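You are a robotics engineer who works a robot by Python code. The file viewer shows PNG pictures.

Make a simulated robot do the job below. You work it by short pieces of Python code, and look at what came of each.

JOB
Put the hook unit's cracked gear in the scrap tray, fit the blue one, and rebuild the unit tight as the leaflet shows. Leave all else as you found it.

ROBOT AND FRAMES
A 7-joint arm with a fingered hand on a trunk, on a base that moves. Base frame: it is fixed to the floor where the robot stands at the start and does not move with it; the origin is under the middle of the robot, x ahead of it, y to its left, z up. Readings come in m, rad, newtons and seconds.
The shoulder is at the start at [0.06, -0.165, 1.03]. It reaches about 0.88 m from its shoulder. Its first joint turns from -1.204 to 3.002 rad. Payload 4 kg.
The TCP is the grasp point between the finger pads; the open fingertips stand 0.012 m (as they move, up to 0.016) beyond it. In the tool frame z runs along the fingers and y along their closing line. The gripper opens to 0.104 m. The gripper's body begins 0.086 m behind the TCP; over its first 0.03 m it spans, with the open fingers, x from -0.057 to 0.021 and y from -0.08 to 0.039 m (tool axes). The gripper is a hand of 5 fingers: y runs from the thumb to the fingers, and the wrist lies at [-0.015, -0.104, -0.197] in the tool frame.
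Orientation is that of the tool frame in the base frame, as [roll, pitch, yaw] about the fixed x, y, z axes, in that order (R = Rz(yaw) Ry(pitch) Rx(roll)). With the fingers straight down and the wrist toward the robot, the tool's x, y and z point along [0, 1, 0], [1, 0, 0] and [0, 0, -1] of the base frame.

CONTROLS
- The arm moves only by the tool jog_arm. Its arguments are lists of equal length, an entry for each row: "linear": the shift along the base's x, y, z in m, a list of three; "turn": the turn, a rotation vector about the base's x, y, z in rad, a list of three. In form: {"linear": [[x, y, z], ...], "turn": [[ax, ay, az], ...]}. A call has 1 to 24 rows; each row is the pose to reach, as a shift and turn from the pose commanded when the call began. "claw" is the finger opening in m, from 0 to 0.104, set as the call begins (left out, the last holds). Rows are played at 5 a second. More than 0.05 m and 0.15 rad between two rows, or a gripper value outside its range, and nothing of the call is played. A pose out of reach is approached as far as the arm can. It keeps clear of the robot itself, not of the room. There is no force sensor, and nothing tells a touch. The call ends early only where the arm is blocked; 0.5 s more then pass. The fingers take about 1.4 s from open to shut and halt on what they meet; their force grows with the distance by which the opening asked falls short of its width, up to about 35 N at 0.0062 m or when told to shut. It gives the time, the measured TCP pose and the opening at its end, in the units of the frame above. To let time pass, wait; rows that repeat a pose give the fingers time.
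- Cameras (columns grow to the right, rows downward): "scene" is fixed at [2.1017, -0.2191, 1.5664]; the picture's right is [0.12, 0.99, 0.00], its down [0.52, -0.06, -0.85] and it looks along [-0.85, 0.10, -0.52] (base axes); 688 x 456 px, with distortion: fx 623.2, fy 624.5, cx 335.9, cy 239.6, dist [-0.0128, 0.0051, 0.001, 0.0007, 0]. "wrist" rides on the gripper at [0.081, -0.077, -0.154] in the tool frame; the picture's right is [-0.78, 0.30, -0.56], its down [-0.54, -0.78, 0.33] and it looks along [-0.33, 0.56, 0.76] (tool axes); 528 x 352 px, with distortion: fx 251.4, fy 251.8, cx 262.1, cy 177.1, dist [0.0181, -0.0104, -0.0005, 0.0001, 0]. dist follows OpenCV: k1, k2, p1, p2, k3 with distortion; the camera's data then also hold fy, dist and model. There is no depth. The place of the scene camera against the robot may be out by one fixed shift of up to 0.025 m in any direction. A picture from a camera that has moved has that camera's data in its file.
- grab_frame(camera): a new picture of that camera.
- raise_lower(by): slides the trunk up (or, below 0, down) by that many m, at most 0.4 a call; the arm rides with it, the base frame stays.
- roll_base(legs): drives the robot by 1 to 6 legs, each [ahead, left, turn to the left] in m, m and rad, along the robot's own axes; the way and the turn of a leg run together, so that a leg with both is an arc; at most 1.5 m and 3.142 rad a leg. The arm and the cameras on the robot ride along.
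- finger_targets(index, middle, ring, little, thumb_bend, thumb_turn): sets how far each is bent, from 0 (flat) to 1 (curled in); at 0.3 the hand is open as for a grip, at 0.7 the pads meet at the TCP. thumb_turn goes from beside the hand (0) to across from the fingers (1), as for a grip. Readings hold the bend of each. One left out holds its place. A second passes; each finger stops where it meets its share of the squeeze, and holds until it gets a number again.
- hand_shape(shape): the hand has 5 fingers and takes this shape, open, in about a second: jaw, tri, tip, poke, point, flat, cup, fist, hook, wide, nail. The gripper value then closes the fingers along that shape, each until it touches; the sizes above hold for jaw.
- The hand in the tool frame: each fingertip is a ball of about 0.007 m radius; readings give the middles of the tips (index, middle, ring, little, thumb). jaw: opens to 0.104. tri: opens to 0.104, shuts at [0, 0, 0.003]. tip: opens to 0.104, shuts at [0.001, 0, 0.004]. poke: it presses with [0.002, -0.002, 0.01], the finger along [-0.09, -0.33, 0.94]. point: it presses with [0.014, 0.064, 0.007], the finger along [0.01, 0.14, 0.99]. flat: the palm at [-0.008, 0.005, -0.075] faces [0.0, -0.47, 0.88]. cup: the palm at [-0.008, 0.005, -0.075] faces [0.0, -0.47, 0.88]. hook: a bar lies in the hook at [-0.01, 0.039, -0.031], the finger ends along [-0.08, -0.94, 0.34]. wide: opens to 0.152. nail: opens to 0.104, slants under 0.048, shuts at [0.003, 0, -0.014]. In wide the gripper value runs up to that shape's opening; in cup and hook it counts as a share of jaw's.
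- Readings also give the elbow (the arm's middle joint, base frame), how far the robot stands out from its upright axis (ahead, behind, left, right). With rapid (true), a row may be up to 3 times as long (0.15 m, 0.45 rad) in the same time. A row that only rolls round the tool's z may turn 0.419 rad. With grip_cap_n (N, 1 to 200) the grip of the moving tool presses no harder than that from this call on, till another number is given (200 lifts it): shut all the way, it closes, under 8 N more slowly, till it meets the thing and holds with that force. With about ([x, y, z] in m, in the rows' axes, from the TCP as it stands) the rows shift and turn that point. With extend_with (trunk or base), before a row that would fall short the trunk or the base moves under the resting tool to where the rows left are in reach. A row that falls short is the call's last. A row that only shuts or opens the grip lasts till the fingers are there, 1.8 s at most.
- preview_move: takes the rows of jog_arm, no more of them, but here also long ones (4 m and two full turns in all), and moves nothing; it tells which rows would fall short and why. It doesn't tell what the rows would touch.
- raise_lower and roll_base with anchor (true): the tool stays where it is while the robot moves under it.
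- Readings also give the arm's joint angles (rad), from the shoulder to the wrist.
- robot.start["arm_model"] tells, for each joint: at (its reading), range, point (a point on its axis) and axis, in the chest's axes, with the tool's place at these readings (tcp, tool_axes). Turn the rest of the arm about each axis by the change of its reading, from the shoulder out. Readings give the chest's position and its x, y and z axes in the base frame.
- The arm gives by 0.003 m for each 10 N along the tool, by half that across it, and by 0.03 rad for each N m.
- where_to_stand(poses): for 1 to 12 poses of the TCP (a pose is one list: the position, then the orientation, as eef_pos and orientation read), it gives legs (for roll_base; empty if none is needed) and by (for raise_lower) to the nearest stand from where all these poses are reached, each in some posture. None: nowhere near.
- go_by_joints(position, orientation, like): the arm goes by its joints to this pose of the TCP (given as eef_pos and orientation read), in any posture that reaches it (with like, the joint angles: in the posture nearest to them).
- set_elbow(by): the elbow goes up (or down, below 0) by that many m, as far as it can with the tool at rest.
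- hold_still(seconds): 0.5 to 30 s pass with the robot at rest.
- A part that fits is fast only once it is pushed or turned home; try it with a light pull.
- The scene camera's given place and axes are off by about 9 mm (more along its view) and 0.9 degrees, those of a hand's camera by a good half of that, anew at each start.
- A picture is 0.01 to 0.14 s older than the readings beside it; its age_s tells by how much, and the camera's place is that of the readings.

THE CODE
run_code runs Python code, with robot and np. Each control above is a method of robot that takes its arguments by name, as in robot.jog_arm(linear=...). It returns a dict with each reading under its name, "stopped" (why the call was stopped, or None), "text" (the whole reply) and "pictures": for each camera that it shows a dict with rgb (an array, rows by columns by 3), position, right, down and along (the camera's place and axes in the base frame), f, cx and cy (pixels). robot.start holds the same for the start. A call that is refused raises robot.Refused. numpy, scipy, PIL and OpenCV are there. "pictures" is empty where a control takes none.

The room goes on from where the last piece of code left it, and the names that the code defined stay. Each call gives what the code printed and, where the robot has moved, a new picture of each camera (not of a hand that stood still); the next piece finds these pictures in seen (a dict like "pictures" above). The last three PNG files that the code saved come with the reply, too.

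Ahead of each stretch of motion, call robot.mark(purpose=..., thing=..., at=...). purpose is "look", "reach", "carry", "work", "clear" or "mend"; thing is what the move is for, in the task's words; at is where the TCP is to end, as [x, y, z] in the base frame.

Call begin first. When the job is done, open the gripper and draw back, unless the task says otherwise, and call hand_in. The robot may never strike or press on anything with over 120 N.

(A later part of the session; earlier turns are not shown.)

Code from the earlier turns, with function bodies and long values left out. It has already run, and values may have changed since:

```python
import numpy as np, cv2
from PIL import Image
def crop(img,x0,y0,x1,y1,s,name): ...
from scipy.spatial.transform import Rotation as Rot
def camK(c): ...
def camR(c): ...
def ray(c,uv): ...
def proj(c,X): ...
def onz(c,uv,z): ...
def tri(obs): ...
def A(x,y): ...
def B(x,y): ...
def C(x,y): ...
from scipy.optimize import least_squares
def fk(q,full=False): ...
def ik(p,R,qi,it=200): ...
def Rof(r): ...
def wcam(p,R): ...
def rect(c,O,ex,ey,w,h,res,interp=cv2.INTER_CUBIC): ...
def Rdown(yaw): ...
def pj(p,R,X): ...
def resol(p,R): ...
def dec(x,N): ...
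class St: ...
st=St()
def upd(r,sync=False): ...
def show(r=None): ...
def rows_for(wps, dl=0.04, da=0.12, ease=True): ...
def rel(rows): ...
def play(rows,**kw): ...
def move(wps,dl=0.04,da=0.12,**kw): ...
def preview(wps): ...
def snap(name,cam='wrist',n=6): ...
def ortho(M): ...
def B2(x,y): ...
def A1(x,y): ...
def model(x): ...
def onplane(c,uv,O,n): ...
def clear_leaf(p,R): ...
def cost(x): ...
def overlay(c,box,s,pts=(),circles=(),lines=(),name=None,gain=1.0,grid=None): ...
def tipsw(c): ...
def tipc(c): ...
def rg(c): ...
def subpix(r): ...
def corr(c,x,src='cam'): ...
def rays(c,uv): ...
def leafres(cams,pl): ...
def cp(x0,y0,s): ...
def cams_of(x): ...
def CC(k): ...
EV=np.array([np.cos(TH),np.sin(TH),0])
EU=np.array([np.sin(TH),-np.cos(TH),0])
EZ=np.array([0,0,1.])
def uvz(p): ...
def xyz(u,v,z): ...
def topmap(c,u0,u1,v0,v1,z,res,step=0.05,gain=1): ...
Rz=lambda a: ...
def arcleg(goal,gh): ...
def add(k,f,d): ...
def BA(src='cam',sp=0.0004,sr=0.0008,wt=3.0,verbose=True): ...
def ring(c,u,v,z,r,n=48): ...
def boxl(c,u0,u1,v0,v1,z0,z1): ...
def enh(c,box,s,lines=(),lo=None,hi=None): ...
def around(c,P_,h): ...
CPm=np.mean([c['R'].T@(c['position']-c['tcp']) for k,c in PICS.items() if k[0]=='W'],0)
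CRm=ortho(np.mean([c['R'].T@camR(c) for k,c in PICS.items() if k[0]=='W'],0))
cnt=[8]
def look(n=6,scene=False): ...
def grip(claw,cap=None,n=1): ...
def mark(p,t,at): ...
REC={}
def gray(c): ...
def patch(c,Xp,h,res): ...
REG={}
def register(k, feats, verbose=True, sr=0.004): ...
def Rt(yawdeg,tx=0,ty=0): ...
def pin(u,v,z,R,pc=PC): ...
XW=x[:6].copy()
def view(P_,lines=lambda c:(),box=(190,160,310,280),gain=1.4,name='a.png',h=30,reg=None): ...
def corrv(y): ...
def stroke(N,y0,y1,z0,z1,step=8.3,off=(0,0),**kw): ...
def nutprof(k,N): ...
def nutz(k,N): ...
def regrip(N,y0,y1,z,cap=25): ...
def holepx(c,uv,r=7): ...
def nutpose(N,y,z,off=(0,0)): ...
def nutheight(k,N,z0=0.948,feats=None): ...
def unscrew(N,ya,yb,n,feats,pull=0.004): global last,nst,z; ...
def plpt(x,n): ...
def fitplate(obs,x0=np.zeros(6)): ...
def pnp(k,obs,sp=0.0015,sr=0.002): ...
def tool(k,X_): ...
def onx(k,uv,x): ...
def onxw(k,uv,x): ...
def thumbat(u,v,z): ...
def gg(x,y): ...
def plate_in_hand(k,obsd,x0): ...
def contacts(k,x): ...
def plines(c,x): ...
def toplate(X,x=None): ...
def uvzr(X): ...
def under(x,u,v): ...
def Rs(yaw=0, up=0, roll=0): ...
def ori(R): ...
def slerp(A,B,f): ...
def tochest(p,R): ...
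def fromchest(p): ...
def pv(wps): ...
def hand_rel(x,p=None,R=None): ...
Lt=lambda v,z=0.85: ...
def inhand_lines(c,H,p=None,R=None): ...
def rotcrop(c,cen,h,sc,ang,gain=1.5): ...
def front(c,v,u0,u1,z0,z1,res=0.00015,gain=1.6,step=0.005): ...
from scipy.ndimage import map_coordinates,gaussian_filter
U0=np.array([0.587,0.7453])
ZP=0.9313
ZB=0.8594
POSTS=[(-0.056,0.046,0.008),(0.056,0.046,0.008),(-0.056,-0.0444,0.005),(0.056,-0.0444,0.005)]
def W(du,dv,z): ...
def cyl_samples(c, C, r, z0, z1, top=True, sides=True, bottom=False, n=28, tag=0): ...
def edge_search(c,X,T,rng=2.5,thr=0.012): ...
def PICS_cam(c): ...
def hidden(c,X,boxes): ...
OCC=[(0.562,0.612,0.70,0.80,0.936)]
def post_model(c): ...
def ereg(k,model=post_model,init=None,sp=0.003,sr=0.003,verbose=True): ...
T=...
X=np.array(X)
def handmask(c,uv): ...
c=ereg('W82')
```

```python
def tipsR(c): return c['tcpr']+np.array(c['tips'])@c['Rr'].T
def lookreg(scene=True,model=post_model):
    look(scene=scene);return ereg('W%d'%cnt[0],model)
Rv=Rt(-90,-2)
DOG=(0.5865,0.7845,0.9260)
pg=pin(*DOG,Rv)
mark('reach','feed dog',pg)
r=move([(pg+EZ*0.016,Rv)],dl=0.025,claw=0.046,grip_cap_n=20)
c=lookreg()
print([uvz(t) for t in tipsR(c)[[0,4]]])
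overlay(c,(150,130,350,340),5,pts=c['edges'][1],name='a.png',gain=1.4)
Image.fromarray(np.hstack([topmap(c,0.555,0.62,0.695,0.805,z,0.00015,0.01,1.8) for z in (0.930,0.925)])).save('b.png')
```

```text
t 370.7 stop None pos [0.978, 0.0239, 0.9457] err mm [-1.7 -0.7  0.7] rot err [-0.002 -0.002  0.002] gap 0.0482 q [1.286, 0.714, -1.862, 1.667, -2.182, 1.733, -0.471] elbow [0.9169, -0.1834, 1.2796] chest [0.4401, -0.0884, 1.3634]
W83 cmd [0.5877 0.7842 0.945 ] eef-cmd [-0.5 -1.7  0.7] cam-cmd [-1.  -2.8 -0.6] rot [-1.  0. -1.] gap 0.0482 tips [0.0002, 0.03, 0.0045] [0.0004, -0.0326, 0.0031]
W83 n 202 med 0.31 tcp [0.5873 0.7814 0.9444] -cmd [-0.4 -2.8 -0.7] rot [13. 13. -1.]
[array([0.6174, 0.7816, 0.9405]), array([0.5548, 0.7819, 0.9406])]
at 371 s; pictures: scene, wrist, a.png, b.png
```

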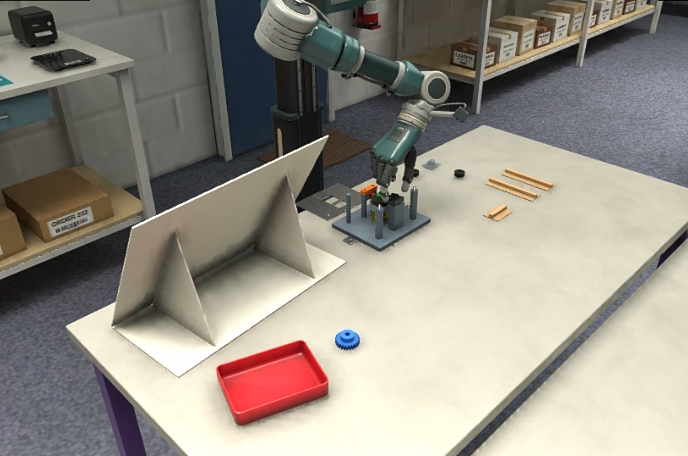

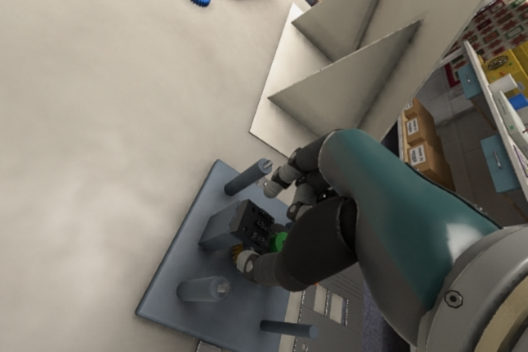

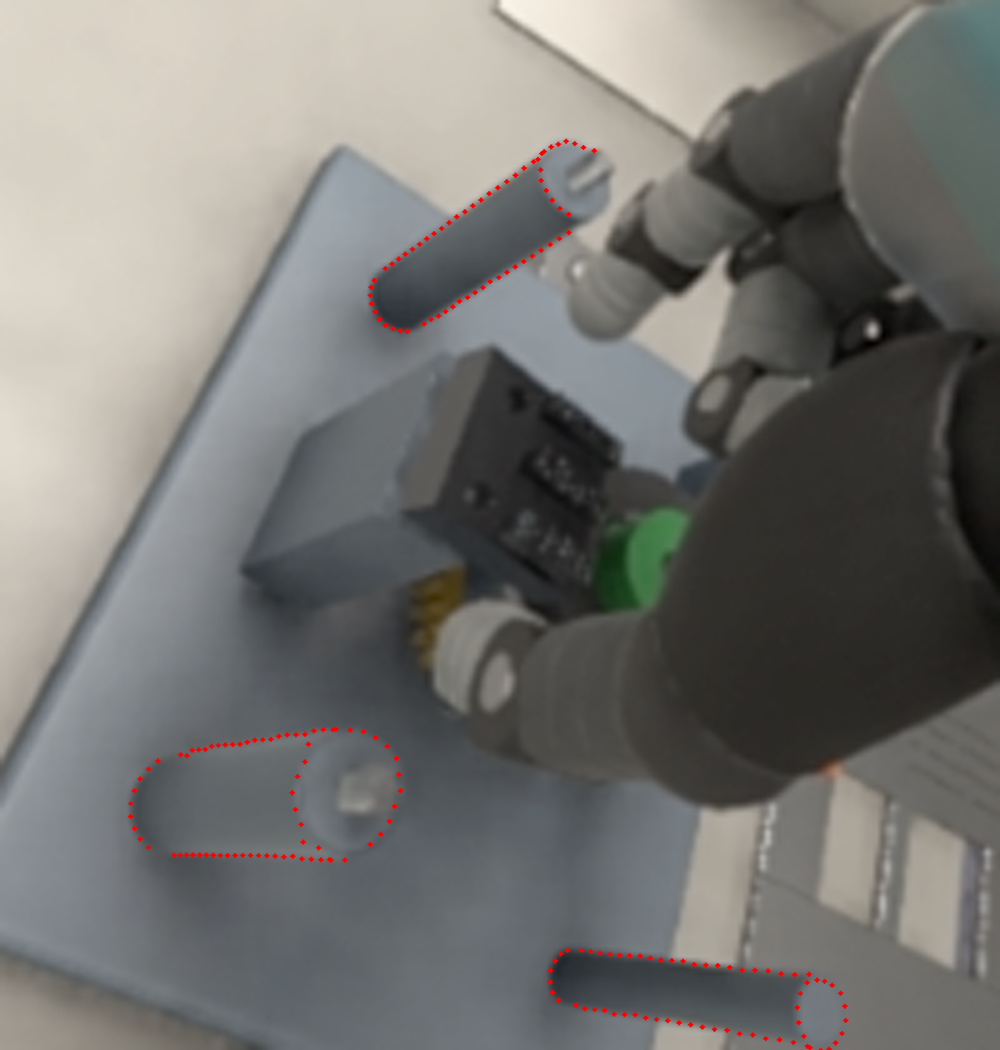

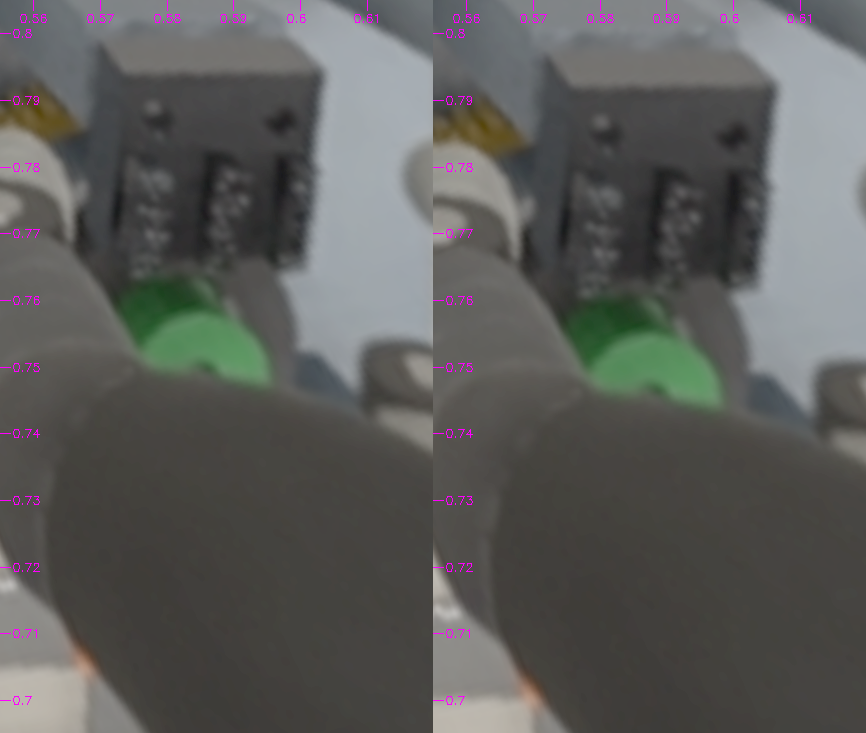

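```python
pg=pin(0.5875,0.7845+0.0022,0.9265+0.0005,Rv)
mark('reach','feed dog',pg)
r=move([(pg,Rv)],dl=0.01)
r=grip(0.0,20,1)
c=lookreg();REC['dog_unit']=('W%d'%cnt[0],st.p.copy(),st.R.copy(),st.r['finger_gap'])
print([uvz(t) for t in tipsR(c)[[0,4]]])
a=overlay(c,(200,160,320,280),5,gain=1.8)
mark('carry','feed dog',xyz(0.353,0.905,0.87))
r=move([(st.p+EZ*0.016,st.R)],dl=0.006)
c=lookreg();s=CC('S%d'%cnt[0])
b=overlay(c,(200,160,320,280),5,gain=1.8)
Image.fromarray(np.hstack([a,b])).save('a.png')
overlay(s,(360,160,420,220),12,name='b.png',gain=1.5)
```

```text
t 371.5 stop None pos [0.9818, 0.0258, 0.9294] err mm [-0.2  0.6 -0.6] rot err [-0.002 -0.002  0.002] gap 0.0462 q [1.264, 0.696, -1.869, 1.623, -2.197, 1.703, -0.476] elbow [0.9156, -0.181, 1.2746] chest [0.44, -0.0884, 1.3634]
gap 0.026 bend [0.61, 0.94, 0.96, 0.98, 0.6, 1.0] None
W84 cmd [0.5887 0.7864 0.93  ] eef-cmd [-0.5 -0.  -1. ] cam-cmd [-0.7 -1.5 -2. ] rot [ 1. -1.  0.] gap 0.026 tips [0.0006, 0.019, 0.004] [0.0002, -0.0199, 0.0025]
W84 n 191 med 0.3 tcp [0.5888 0.7852 0.9293] -cmd [ 0.1 -1.2 -0.7] rot [ 9. 11. -2.]
[array([0.6079, 0.7858, 0.9258]), array([0.5689, 0.7855, 0.9264])]
t 374.0 stop None pos [0.982, 0.0246, 0.9456] err mm [-0.  -0.6 -0.4] rot err [ 0.002 -0.002 -0.001] gap 0.0234 q [1.288, 0.714, -1.859, 1.658, -2.183, 1.73, -0.48] elbow [0.9162, -0.1845, 1.2813] chest [0.4401, -0.0886, 1.3634]
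W85 cmd [0.5887 0.7864 0.946 ] eef-cmd [ 0.4 -0.4 -0.4] cam-cmd [-0.7 -2.7 -1.3] rot [-0.  1. -1.] gap 0.0234 tips [0.0023, 0.0178, 0.0046] [0.0002, -0.0199, 0.0025]
W85 n 189 med 0.27 tcp [0.5892 0.7847 0.9452] -cmd [ 0.5 -1.7 -0.8] rot [ 9. 15. -1.]
at 374 s; pictures: scene, wrist, a.png, b.png
```

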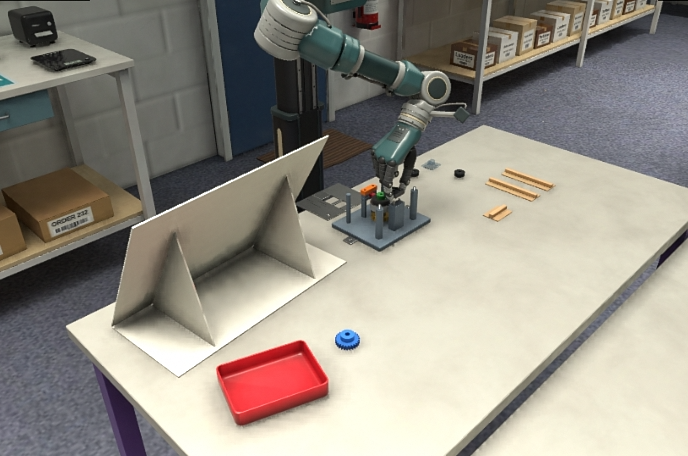

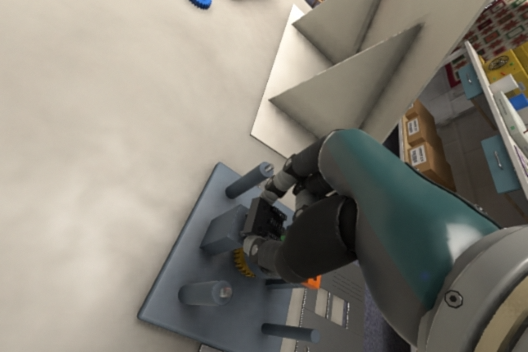

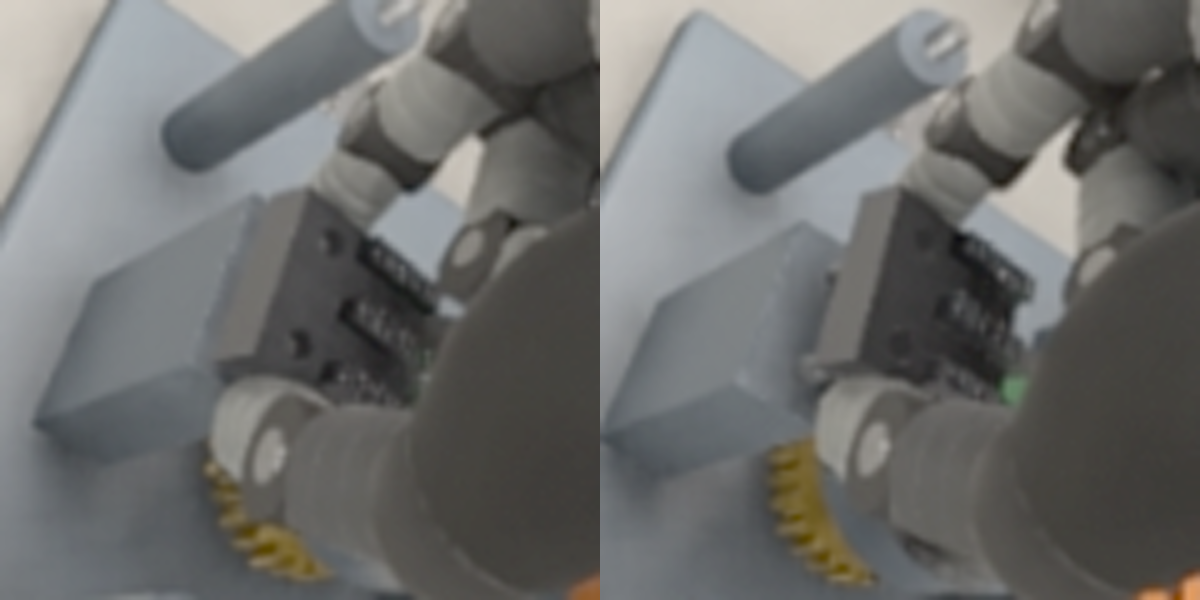

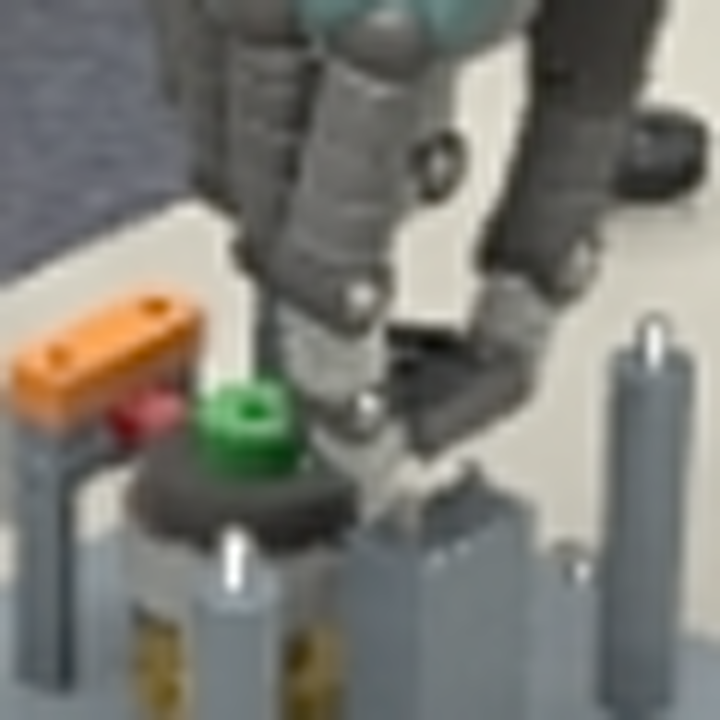

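```python
R0_=Rt(0,-2)
pd=xyz(0.348,0.9068,0.8695)
w=[(xyz(0.575,0.80,0.975),Rt(-82,-2)),(xyz(0.46,0.875,0.965),Rt(-35,-2)),(xyz(0.355,0.905,0.91),Rt(-2,-2)),(pd+EZ*0.01,R0_)]
print(pv(w))
mark('carry','feed dog',pd)
r=move(w,dl=0.04,da=0.14)
c=look(scene=True);s=CC('S%d'%cnt[0])
RL=lambda z:[xyz(0.338,0.90,z),xyz(0.398,0.90,z),xyz(0.398,0.91,z),xyz(0.338,0.91,z),xyz(0.338,0.90,z)]
overlay(c,(180,140,340,300),6,lines=[proj(c,RL(0.862))],name='a.png',gain=1.4,grid=10)
overlay(s,around(s,xyz(0.365,0.905,0.87),30),14,lines=[proj(s,RL(0.862))],name='b.png',gain=1.3)
```

```text
every row is in reach
t 377.0 stop None pos [0.9242, 0.2899, 0.8806] err mm [-3.2  1.2  1.1] rot err [0.001 0.006 0.002] gap 0.0235 q [1.279, 0.305, -2.046, 1.316, -2.601, 0.845, -1.457] elbow [0.8832, -0.0533, 1.2579] chest [0.4401, -0.0861, 1.3637]
W86 cmd [0.348  0.9068 0.8795] eef-cmd [-2.9 -1.7  1.1] cam-cmd [-3.9 -2.3 -0.3] rot [-2.  2.  3.] gap 0.0235 tips [0.0023, 0.0178, 0.0046] [0.0018, -0.0198, 0.0028]
at 377 s; pictures: scene, wrist, a.png, b.png
```

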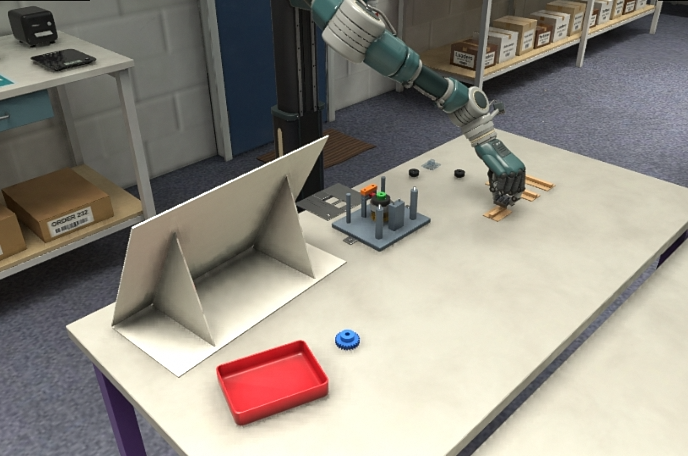

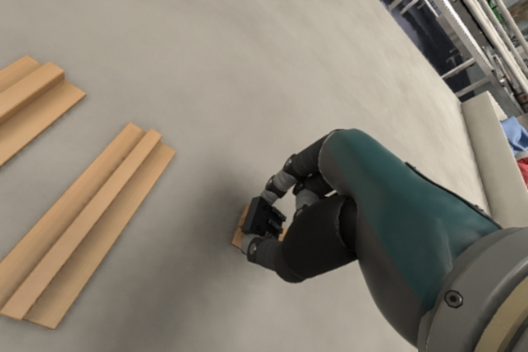

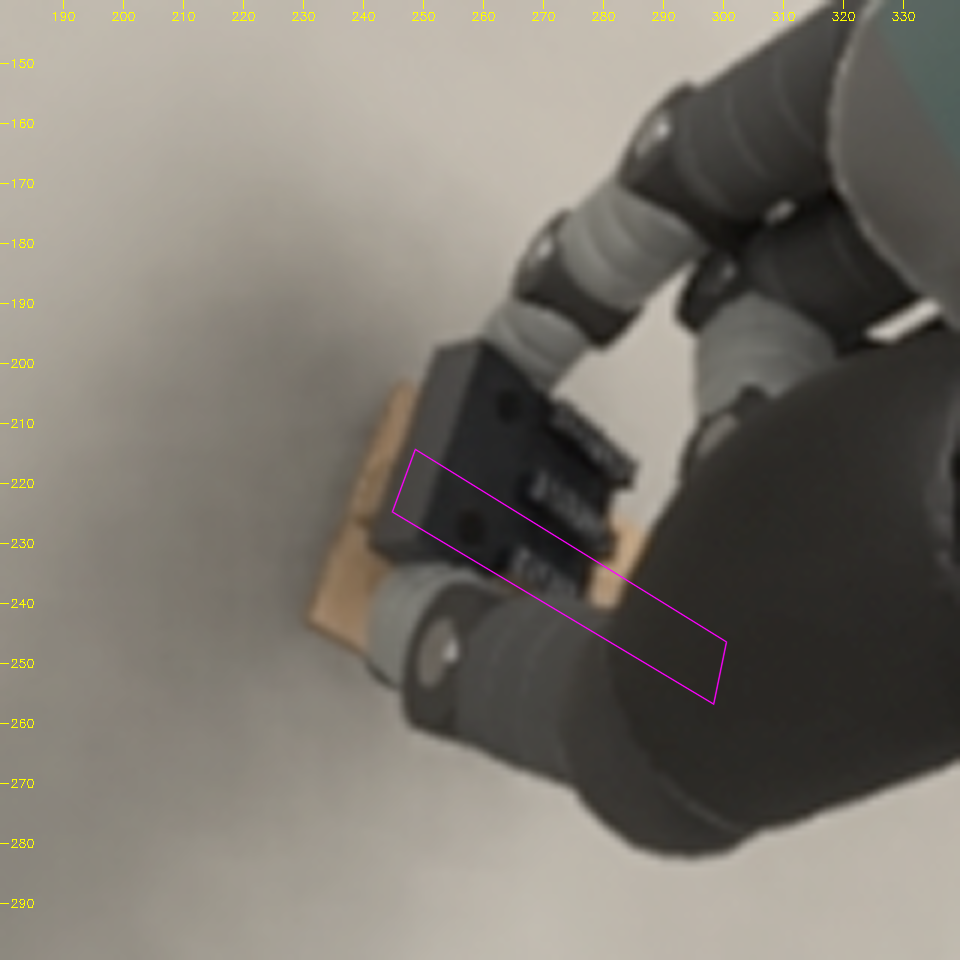

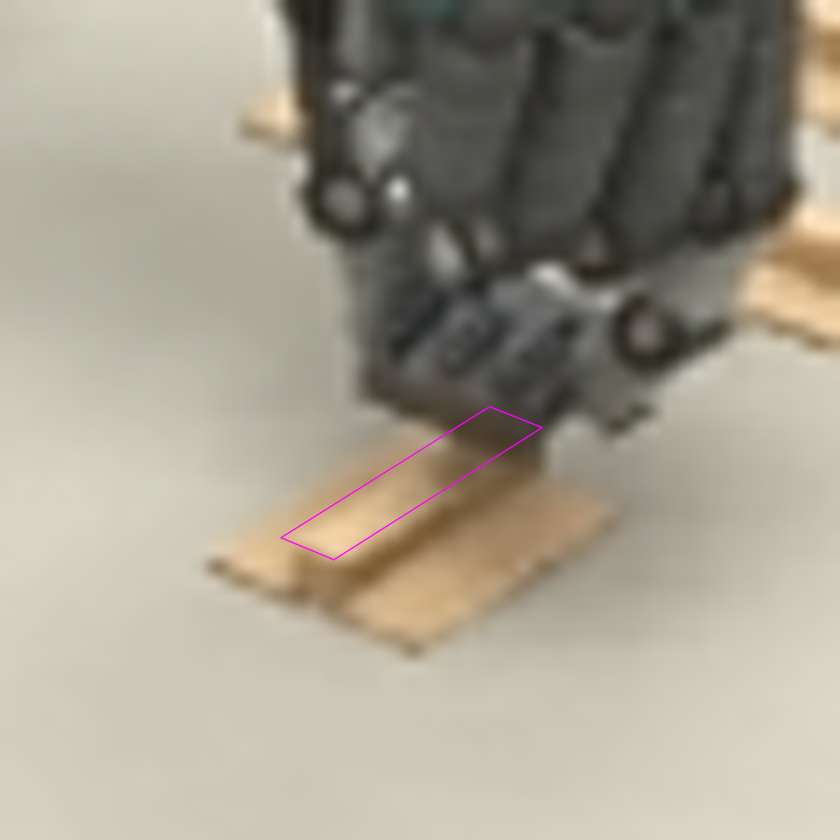

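```python
f82=cp(130,170,6);f83=cp(150,130,5);f84=cp(200,160,5)
c82,c83,c84=REG['W82'],REG['W83'],REG['W84']
for n,a,b,d in [('RRt',(462,260),(492,347),(305,188)),('RLt',(385,420),(438,507),(250,357)),('RLb',(365,420),(403,511),(218,360)),('hR',(480,313),(517,400),(330,241)),('hL',(438,407),(480,495),(301,345))]:
    X,res=tri([(c82,f82(*a)),(c83,f83(*b)),(c84,f84(*d))]);print(n,uvz(X),res)
print(uvz(onz(c83,f83(622,448),0.931)))
for uv in[(230.7,243.3),(246,203.3),(238,226.5)]: print(uvz(onz(c,uv,0.851)))
gs=cp(*around(s,xyz(0.365,0.905,0.87),30)[:2],14)
for uv in[(205,566),(415,650),(622,515)]: print(uvz(onz(s,gs(*uv),0.851)))
```

```text
RRt [0.6003 0.7967 0.9348] [array([0.1, 0.2]), array([-0.4, -0.2]), array([ 0.3, -0. ])]
RLt [0.5699 0.7974 0.9381] [array([0.3, 0.5]), array([-1.1, -0.4]), array([ 0.7, -0.2])]
RLb [0.5715 0.7977 0.9275] [array([0.1, 0.6]), array([-0.1, -0.5]), array([-0. , -0.2])]
hR [0.5925 0.791  0.9379] [array([0.2, 0.1]), array([-0.7, -0.4]), array([0.6, 0.3])]
hL [0.5755 0.7906 0.9374] [array([0.1, 0.5]), array([-0.1, -0.3]), array([-0. , -0.3])]
[0.5993 0.7652 0.931 ]
[0.3367 0.8849 0.851 ]
[0.3366 0.9242 0.851 ]
[0.3374 0.9008 0.851 ]
[0.3975 0.8867 0.851 ]
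[0.3963 0.9257 0.851 ]
[0.3361 0.9257 0.851 ]
at 377 s; pictures: none, as the robot has not moved
```

```python
pd=st.p+EV*0.002+EU*0.003-EZ*0.0112
mark('carry','feed dog',pd)
r=move([(pd+EZ*0.004,st.R),(pd,st.R)],dl=0.006)
c=look(scene=True);REC['dog_rest']=('W%d'%cnt[0],st.p.copy(),st.R.copy());a=overlay(c,(210,170,310,280),6,gain=1.6)
mark('clear','feed dog',pd+EZ*0.04)
r=grip(0.044,None,1)
c=look(scene=True);s=CC('S%d'%cnt[0]);b=overlay(c,(210,170,310,280),6,gain=1.6)
Image.fromarray(np.hstack([a,b])).save('a.png')
overlay(s,around(s,xyz(0.365,0.905,0.87),30),14,name='b.png',gain=1.3)
```

```text
t 378.2 stop None pos [0.929, 0.2885, 0.8684] err mm [-1.8  0.9  0.1] rot err [0.001 0.001 0.003] gap 0.0235 q [1.257, 0.297, -2.049, 1.272, -2.611, 0.817, -1.457] elbow [0.883, -0.054, 1.2514] chest [0.4397, -0.0862, 1.3637]
W87 cmd [0.351  0.9088 0.8683] eef-cmd [-1.9 -0.8  0.1] cam-cmd [-1.9 -0.4 -0.8] rot [-1.  3.  1.] gap 0.0235 tips [0.0023, 0.0178, 0.0046] [0.0018, -0.0198, 0.0028]
gap 0.0424 bend [0.52, 0.93, 0.96, 0.97, 0.53, 1.0] None
W88 cmd [0.351  0.9088 0.8683] eef-cmd [-1.4 -2.4 -0.7] cam-cmd [-1.2 -1.2 -0.8] rot [-2.  3.  1.] gap 0.0424 tips [0.0002, 0.0296, 0.0039] [0.0002, -0.03, 0.0028]
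at 380 s; pictures: scene, wrist, a.png, b.png
```

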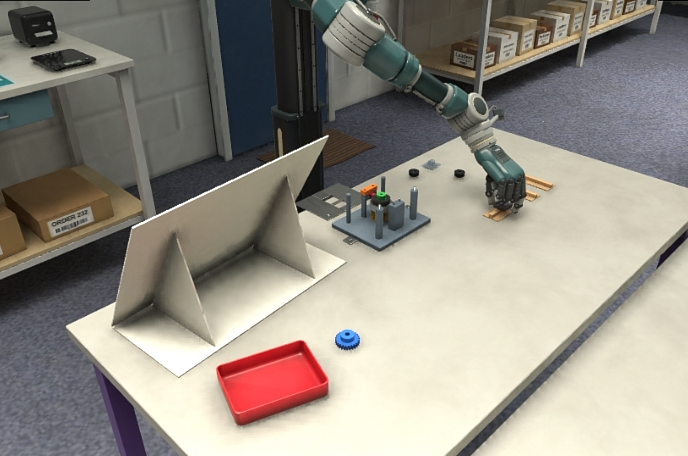

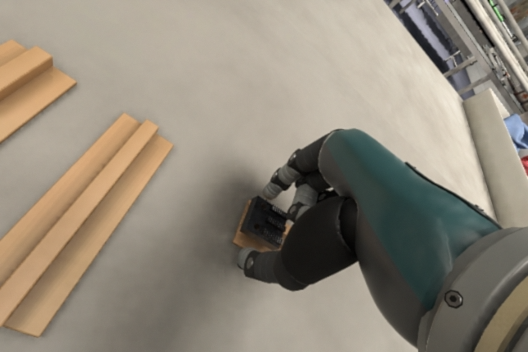

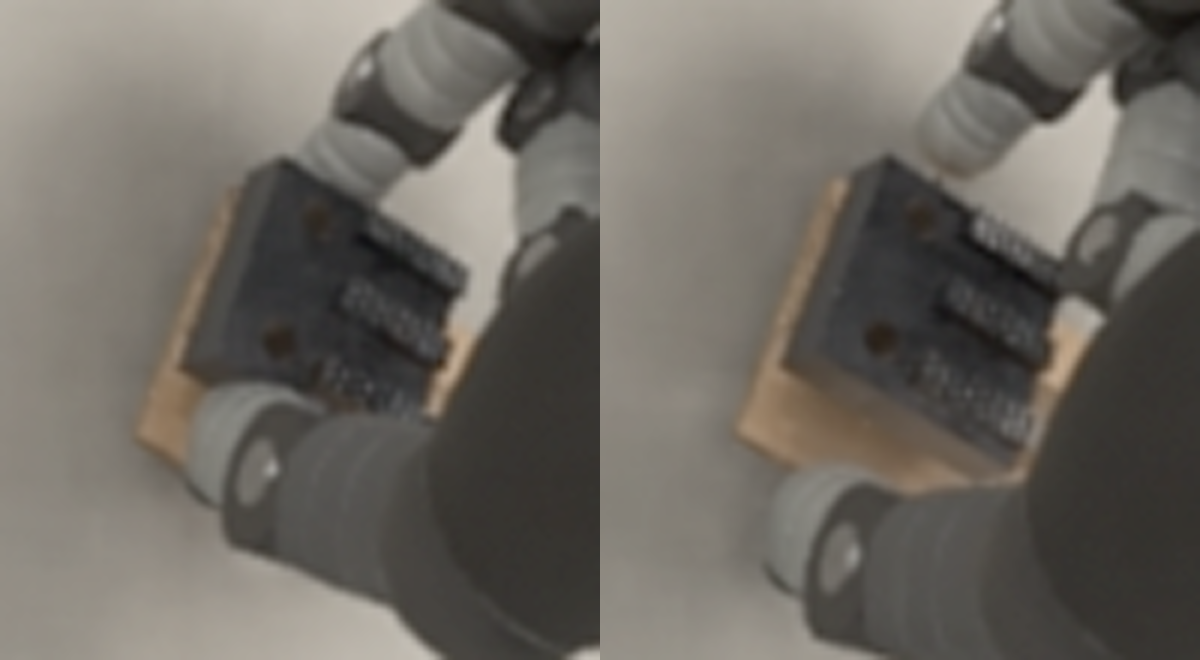

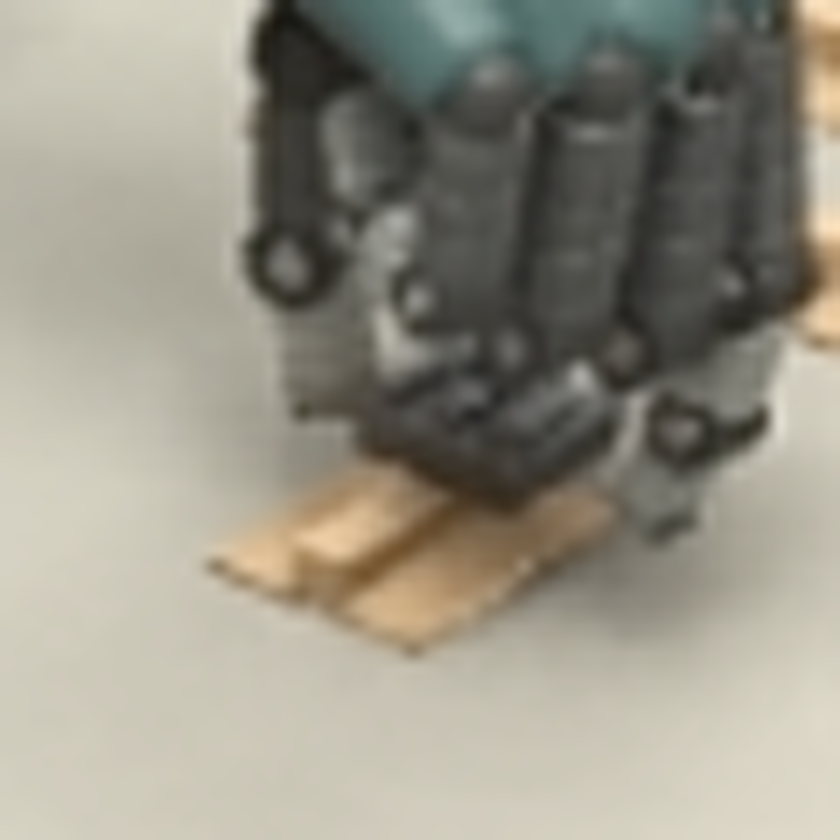

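```python
BAR=(0.587,0.7102,0.9245)
OFF=np.array([0.0,0.0018,0.0005])
pg=pin(*(np.array(BAR)+OFF),Rv)
w=[(st.p+EZ*0.035,st.R),(xyz(0.43,0.85,0.965),Rt(-35,-2)),(xyz(0.575,0.72,0.98),Rt(-85,-2)),(pg+EZ*0.02,Rv)]
print(pv(w))
mark('reach','orange bar',pg)
r=move(w,dl=0.04,da=0.14,claw=0.054)
c=lookreg()
print([uvz(t) for t in tipsR(c)[[0,4]]])
overlay(c,(100,110,350,340),4,pts=c['edges'][1],name='a.png',gain=1.4)
Image.fromarray(np.hstack([topmap(c,0.555,0.62,0.695,0.805,z,0.00015,0.01,1.8) for z in (0.9295,0.922)])).save('b.png')
```

```text
every row is in reach
t 383.0 stop None pos [0.9217, -0.0202, 0.9491] err mm [-1.4  0.5  1.1] rot err [ 0.    -0.001  0.005] gap 0.0526 q [1.237, 0.824, -1.864, 1.927, -2.229, 1.813, -0.326] elbow [0.9106, -0.2221, 1.2758] chest [0.4405, -0.089, 1.363]
W89 cmd [0.5882 0.7117 0.948 ] eef-cmd [-1.3 -0.7  1.1] cam-cmd [-1.8 -2.4 -0.2] rot [0. 0. 3.] gap 0.0526 tips [0.0005, 0.0336, 0.004] [-0.0003, -0.0354, 0.0028]
W89 n 194 med 0.23 tcp [0.5865 0.7104 0.9484] -cmd [-1.7 -1.3  0.3] rot [ 1. -1.  5.]
[array([0.6202, 0.7111, 0.9456]), array([0.5513, 0.7099, 0.9443])]
at 383 s; pictures: scene, wrist, a.png, b.png
```

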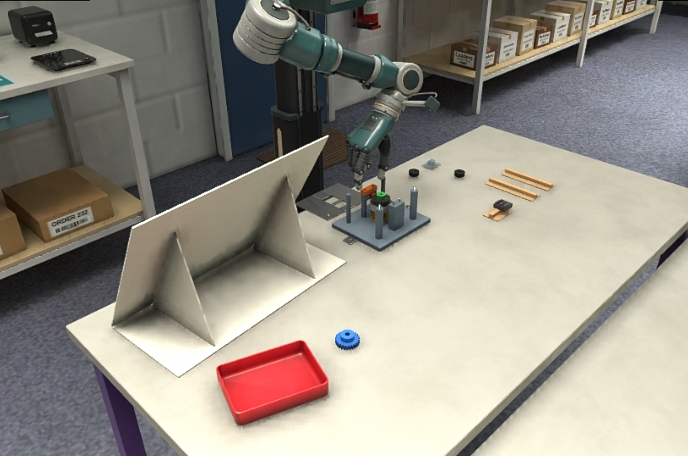

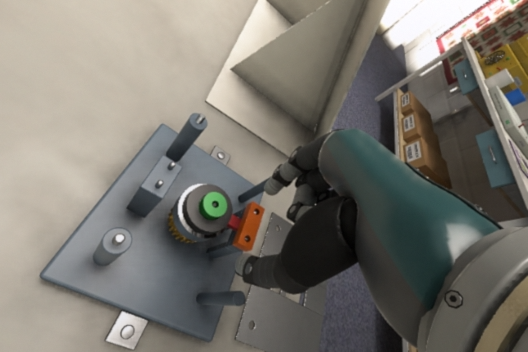

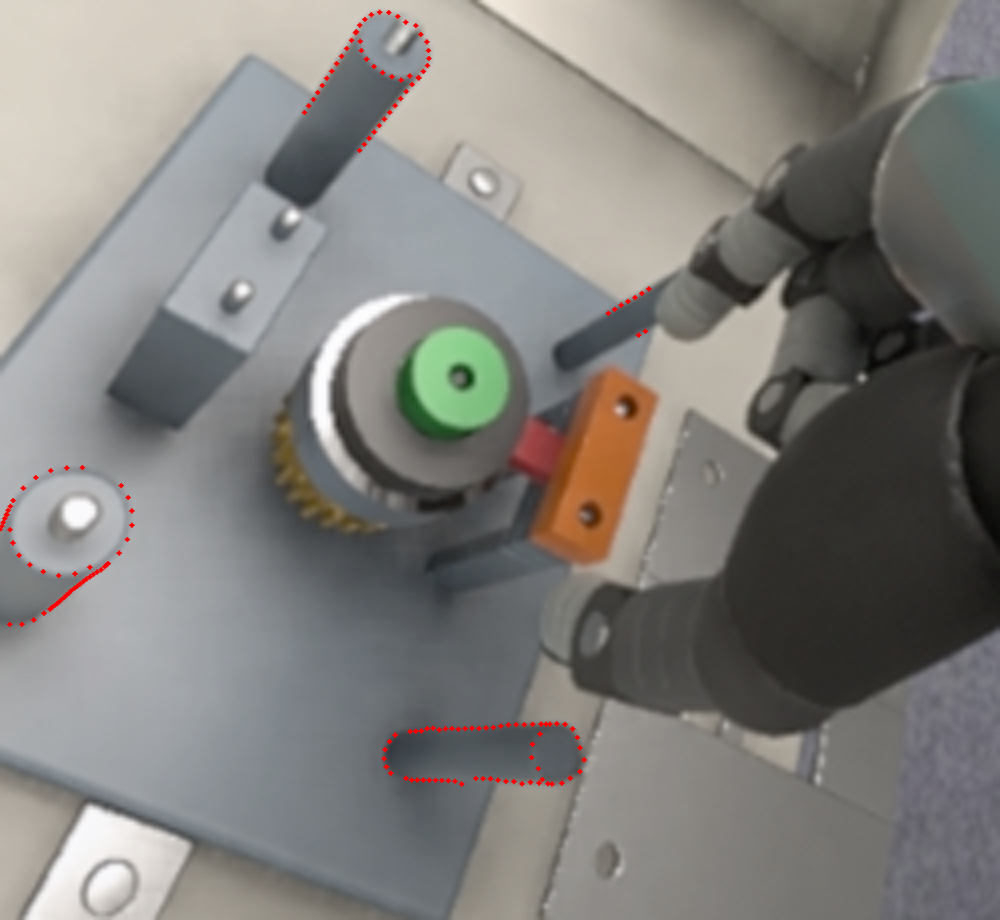

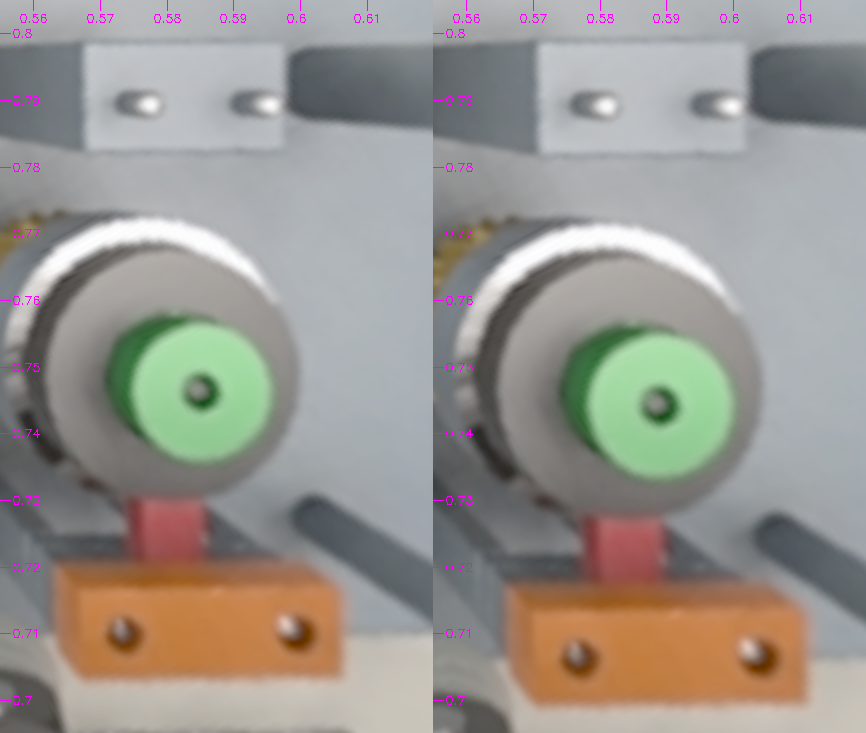

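```python
Rb=Rt(-90,-1.4)
pg=st.p+EU*0.0009-EV*0.0003-EZ*0.0203
mark('reach','orange bar',pg)
r=move([(pg,Rb)],dl=0.012)
r=grip(0.0,15,1)
c=lookreg();REC['bar_unit']=('W%d'%cnt[0],st.p.copy(),st.R.copy(),st.r['finger_gap'])
print([uvz(t) for t in tipsR(c)[[0,4]]])
a=overlay(c,(200,160,320,280),5,gain=1.8)
mark('carry','orange bar',xyz(0.389,0.908,0.868))
r=move([(st.p+EZ*0.016,st.R)],dl=0.006)
c=lookreg();s=CC('S%d'%cnt[0])
b=overlay(c,(200,160,320,280),5,gain=1.8)
Image.fromarray(np.hstack([a,b])).save('a.png')
overlay(s,(345,160,405,220),12,name='b.png',gain=1.5)
```

```text
t 383.8 stop None pos [0.9224, -0.0223, 0.9282] err mm [-1.  -0.7  0.5] rot err [-0.004  0.002  0.001] gap 0.0526 q [1.204, 0.812, -1.874, 1.883, -2.248, 1.77, -0.326] elbow [0.9092, -0.22, 1.2719] chest [0.4405, -0.0891, 1.3629]
gap 0.0334 bend [0.57, 0.96, 0.98, 0.99, 0.56, 1.0] None
W90 cmd [0.5891 0.7114 0.9277] eef-cmd [ 0.4 -1.3  0.3] cam-cmd [-1.1 -1.7 -0.9] rot [-3. -2.  1.] gap 0.0334 tips [0.0013, 0.0225, 0.0038] [-0.0005, -0.0256, 0.0033]
W90 n 182 med 0.24 tcp [0.5884 0.7097 0.9277] -cmd [-0.7 -1.7 -0.1] rot [-3. -2.  2.]
[array([0.611 , 0.711 , 0.9245]), array([0.5629, 0.7091, 0.9237])]
t 386.5 stop None pos [0.9224, -0.0215, 0.9446] err mm [-1.   0.1  0.9] rot err [-0.003  0.     0.001] gap 0.0323 q [1.229, 0.831, -1.862, 1.918, -2.232, 1.796, -0.333] elbow [0.9102, -0.225, 1.2764] chest [0.4403, -0.0891, 1.3629]
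W91 cmd [0.5891 0.7114 0.9437] eef-cmd [-0.7 -0.7  0.9] cam-cmd [-0.8 -0.7 -0.8] rot [-1. -2. -1.] gap 0.0323 tips [0.0004, 0.0234, 0.0038] [-0.0005, -0.0256, 0.0033]
W91 n 194 med 0.23 tcp [0.5886 0.71   0.9436] -cmd [-0.5 -1.4 -0.2] rot [-1. -4.  2.]
at 387 s; pictures: scene, wrist, a.png, b.png
```

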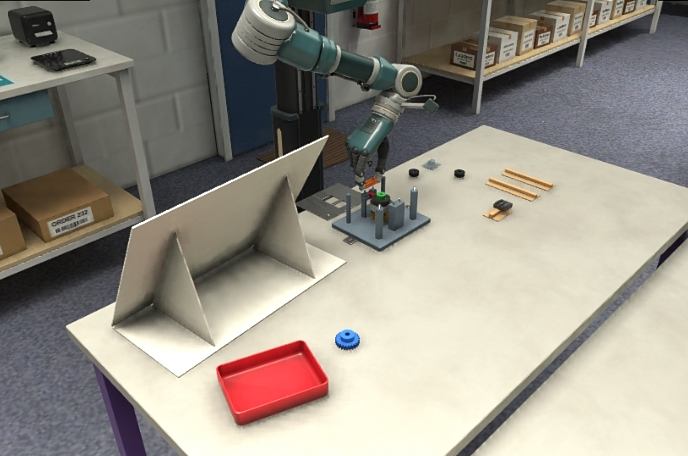

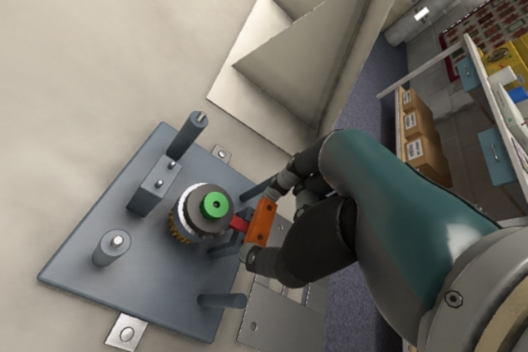

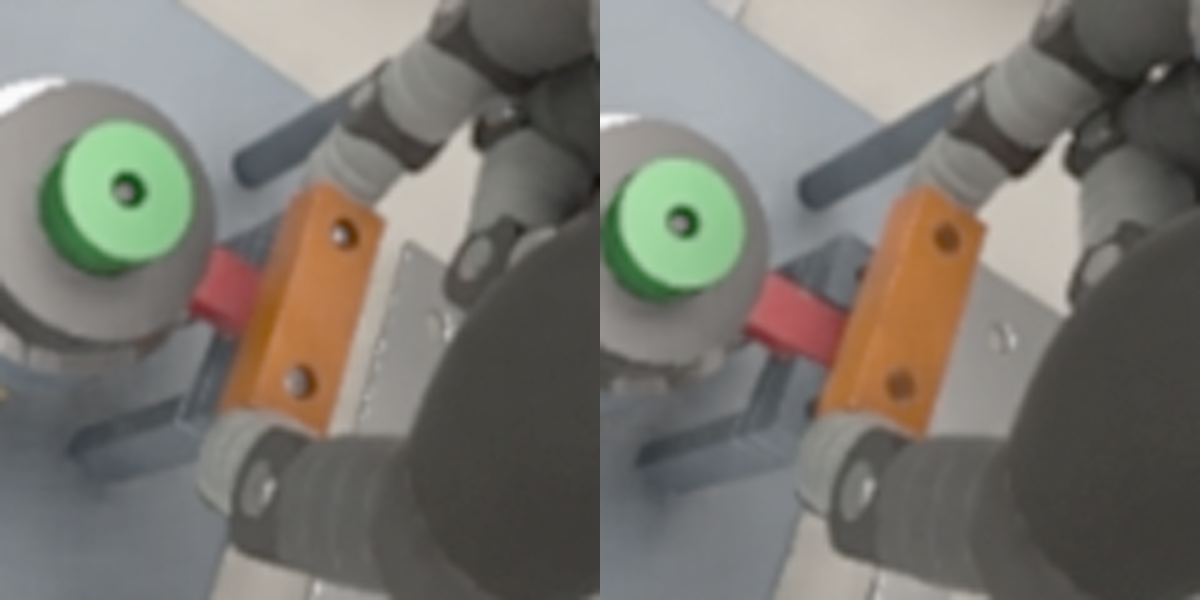

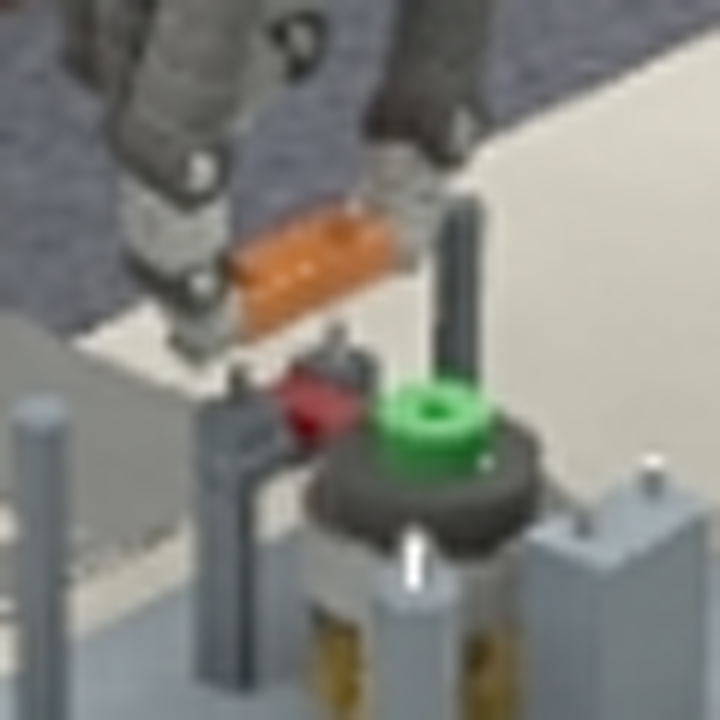

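```python
R0b=Rt(0,-1.4)
pd=xyz(0.3890,0.9078,0.8695)
w=[(xyz(0.578,0.722,0.975),Rt(-83,-1.4)),(xyz(0.47,0.83,0.97),Rt(-35,-1.4)),(xyz(0.394,0.903,0.91),Rt(-2,-1.4)),(pd+EZ*0.006,R0b)]
print(pv(w))
mark('carry','orange bar',pd)
r=move(w,dl=0.04,da=0.14)
c=look(scene=True);s=CC('S%d'%cnt[0])
RL=lambda z:[xyz(0.337,0.90,z),xyz(0.397,0.90,z),xyz(0.397,0.91,z),xyz(0.337,0.91,z),xyz(0.337,0.90,z)]
a=overlay(c,(180,150,310,280),6,lines=[proj(c,RL(0.862))],gain=1.4,grid=10)
b=overlay(s,around(s,xyz(0.375,0.905,0.87),30),13,gain=1.3)
Image.fromarray(np.hstack([a,b])).save('a.png')
```

```text
every row is in reach
t 389.8 stop None pos [0.9531, 0.2588, 0.876] err mm [-0.5  1.7  0.5] rot err [ 0.003 -0.     0.006] gap 0.0323 q [1.276, 0.391, -2.047, 1.333, -2.613, 0.787, -1.491] elbow [0.8925, -0.0761, 1.2622] chest [0.4407, -0.0874, 1.3646]
W92 cmd [0.389  0.9078 0.8755] eef-cmd [-1.6  0.7  0.5] cam-cmd [-2.6  1.5  0.2] rot [1. 2. 4.] gap 0.0323 tips [0.0004, 0.0234, 0.0038] [0.0011, -0.0263, 0.0032]
at 390 s; pictures: scene, wrist, a.png
```

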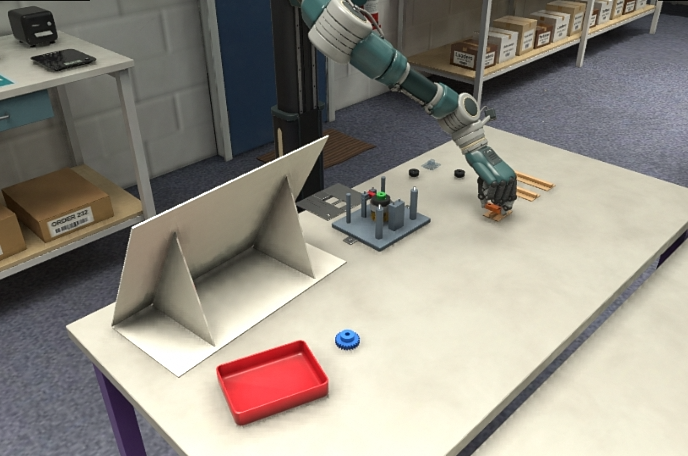

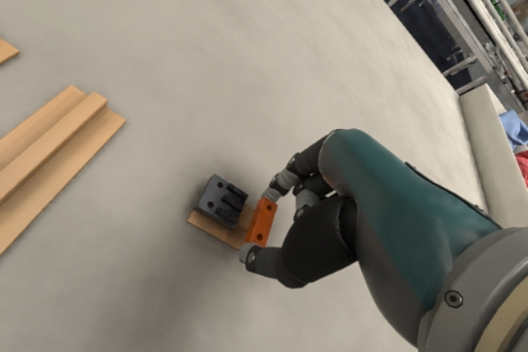

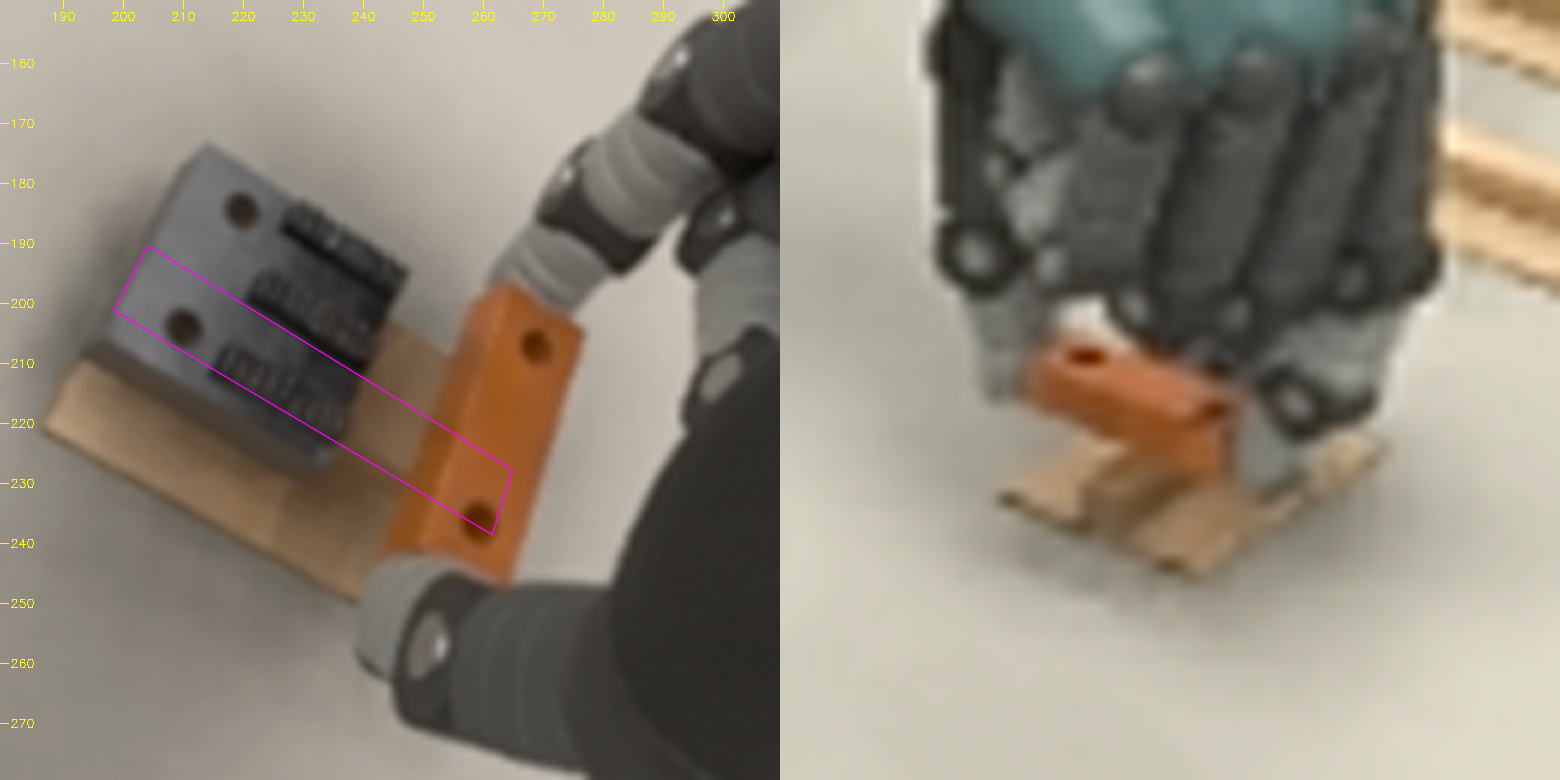

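```python
a_=uvz(onz(c,(186.7,221.3),0.851));b_=uvz(onz(c,(250,206.2),0.852));d_=uvz(onz(c,(234,247.8),0.851));print(a_,b_,d_)
t_,R_=PICS_cam(c);bc=uvz(t_+R_@np.array([0.0005,-0.0018,0.003]));print('bar centre',bc)
dv=(a_[1]+d_[1])/2+0.0197-bc[1];print(dv)
pd=st.p+EV*np.clip(dv,-0.003,0.003)-EZ*0.0062
mark('carry','orange bar',pd)
r=move([(pd,st.R)],dl=0.004)
c=look(scene=False);REC['bar_rest']=('W%d'%cnt[0],st.p.copy(),st.R.copy());a=overlay(c,(210,170,310,280),6,gain=1.6)
mark('clear','orange bar',pd+EZ*0.04)
r=grip(0.052,None,1)
c=look(scene=True);s=CC('S%d'%cnt[0]);b=overlay(c,(210,170,310,280),6,gain=1.6)
Image.fromarray(np.hstack([a,b])).save('a.png')
```

```text
[0.3385 0.8866 0.851 ] [0.3816 0.9257 0.852 ] [0.3817 0.8863 0.851 ]
bar centre [0.3859 0.9076 0.8726]
-0.0014150206861548442
t 390.5 stop None pos [0.9513, 0.2558, 0.8699] err mm [-1.2 -0.4  0.6] rot err [0.004 0.001 0.003] gap 0.0327 q [1.264, 0.389, -2.049, 1.321, -2.627, 0.78, -1.482] elbow [0.8923, -0.0807, 1.2553] chest [0.4406, -0.0875, 1.3646]
W93 cmd [0.389  0.9064 0.8693] eef-cmd [-0.4 -1.2  0.6] cam-cmd [-2.9  0.6  0.5] rot [4. 4. 2.] gap 0.0327 tips [0.0004, 0.0234, 0.0038] [0.0, -0.026, 0.0031]
gap 0.0524 bend [0.49, 0.93, 0.96, 0.97, 0.5, 1.0] None
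W94 cmd [0.389  0.9064 0.8693] eef-cmd [-0.4 -1.4  0.1] cam-cmd [-2.9  0.4 -0.1] rot [3. 4. 2.] gap 0.0524 tips [0.0003, 0.0326, 0.0042] [0.0002, -0.0336, 0.0034]
at 392 s; pictures: scene, wrist, a.png
```

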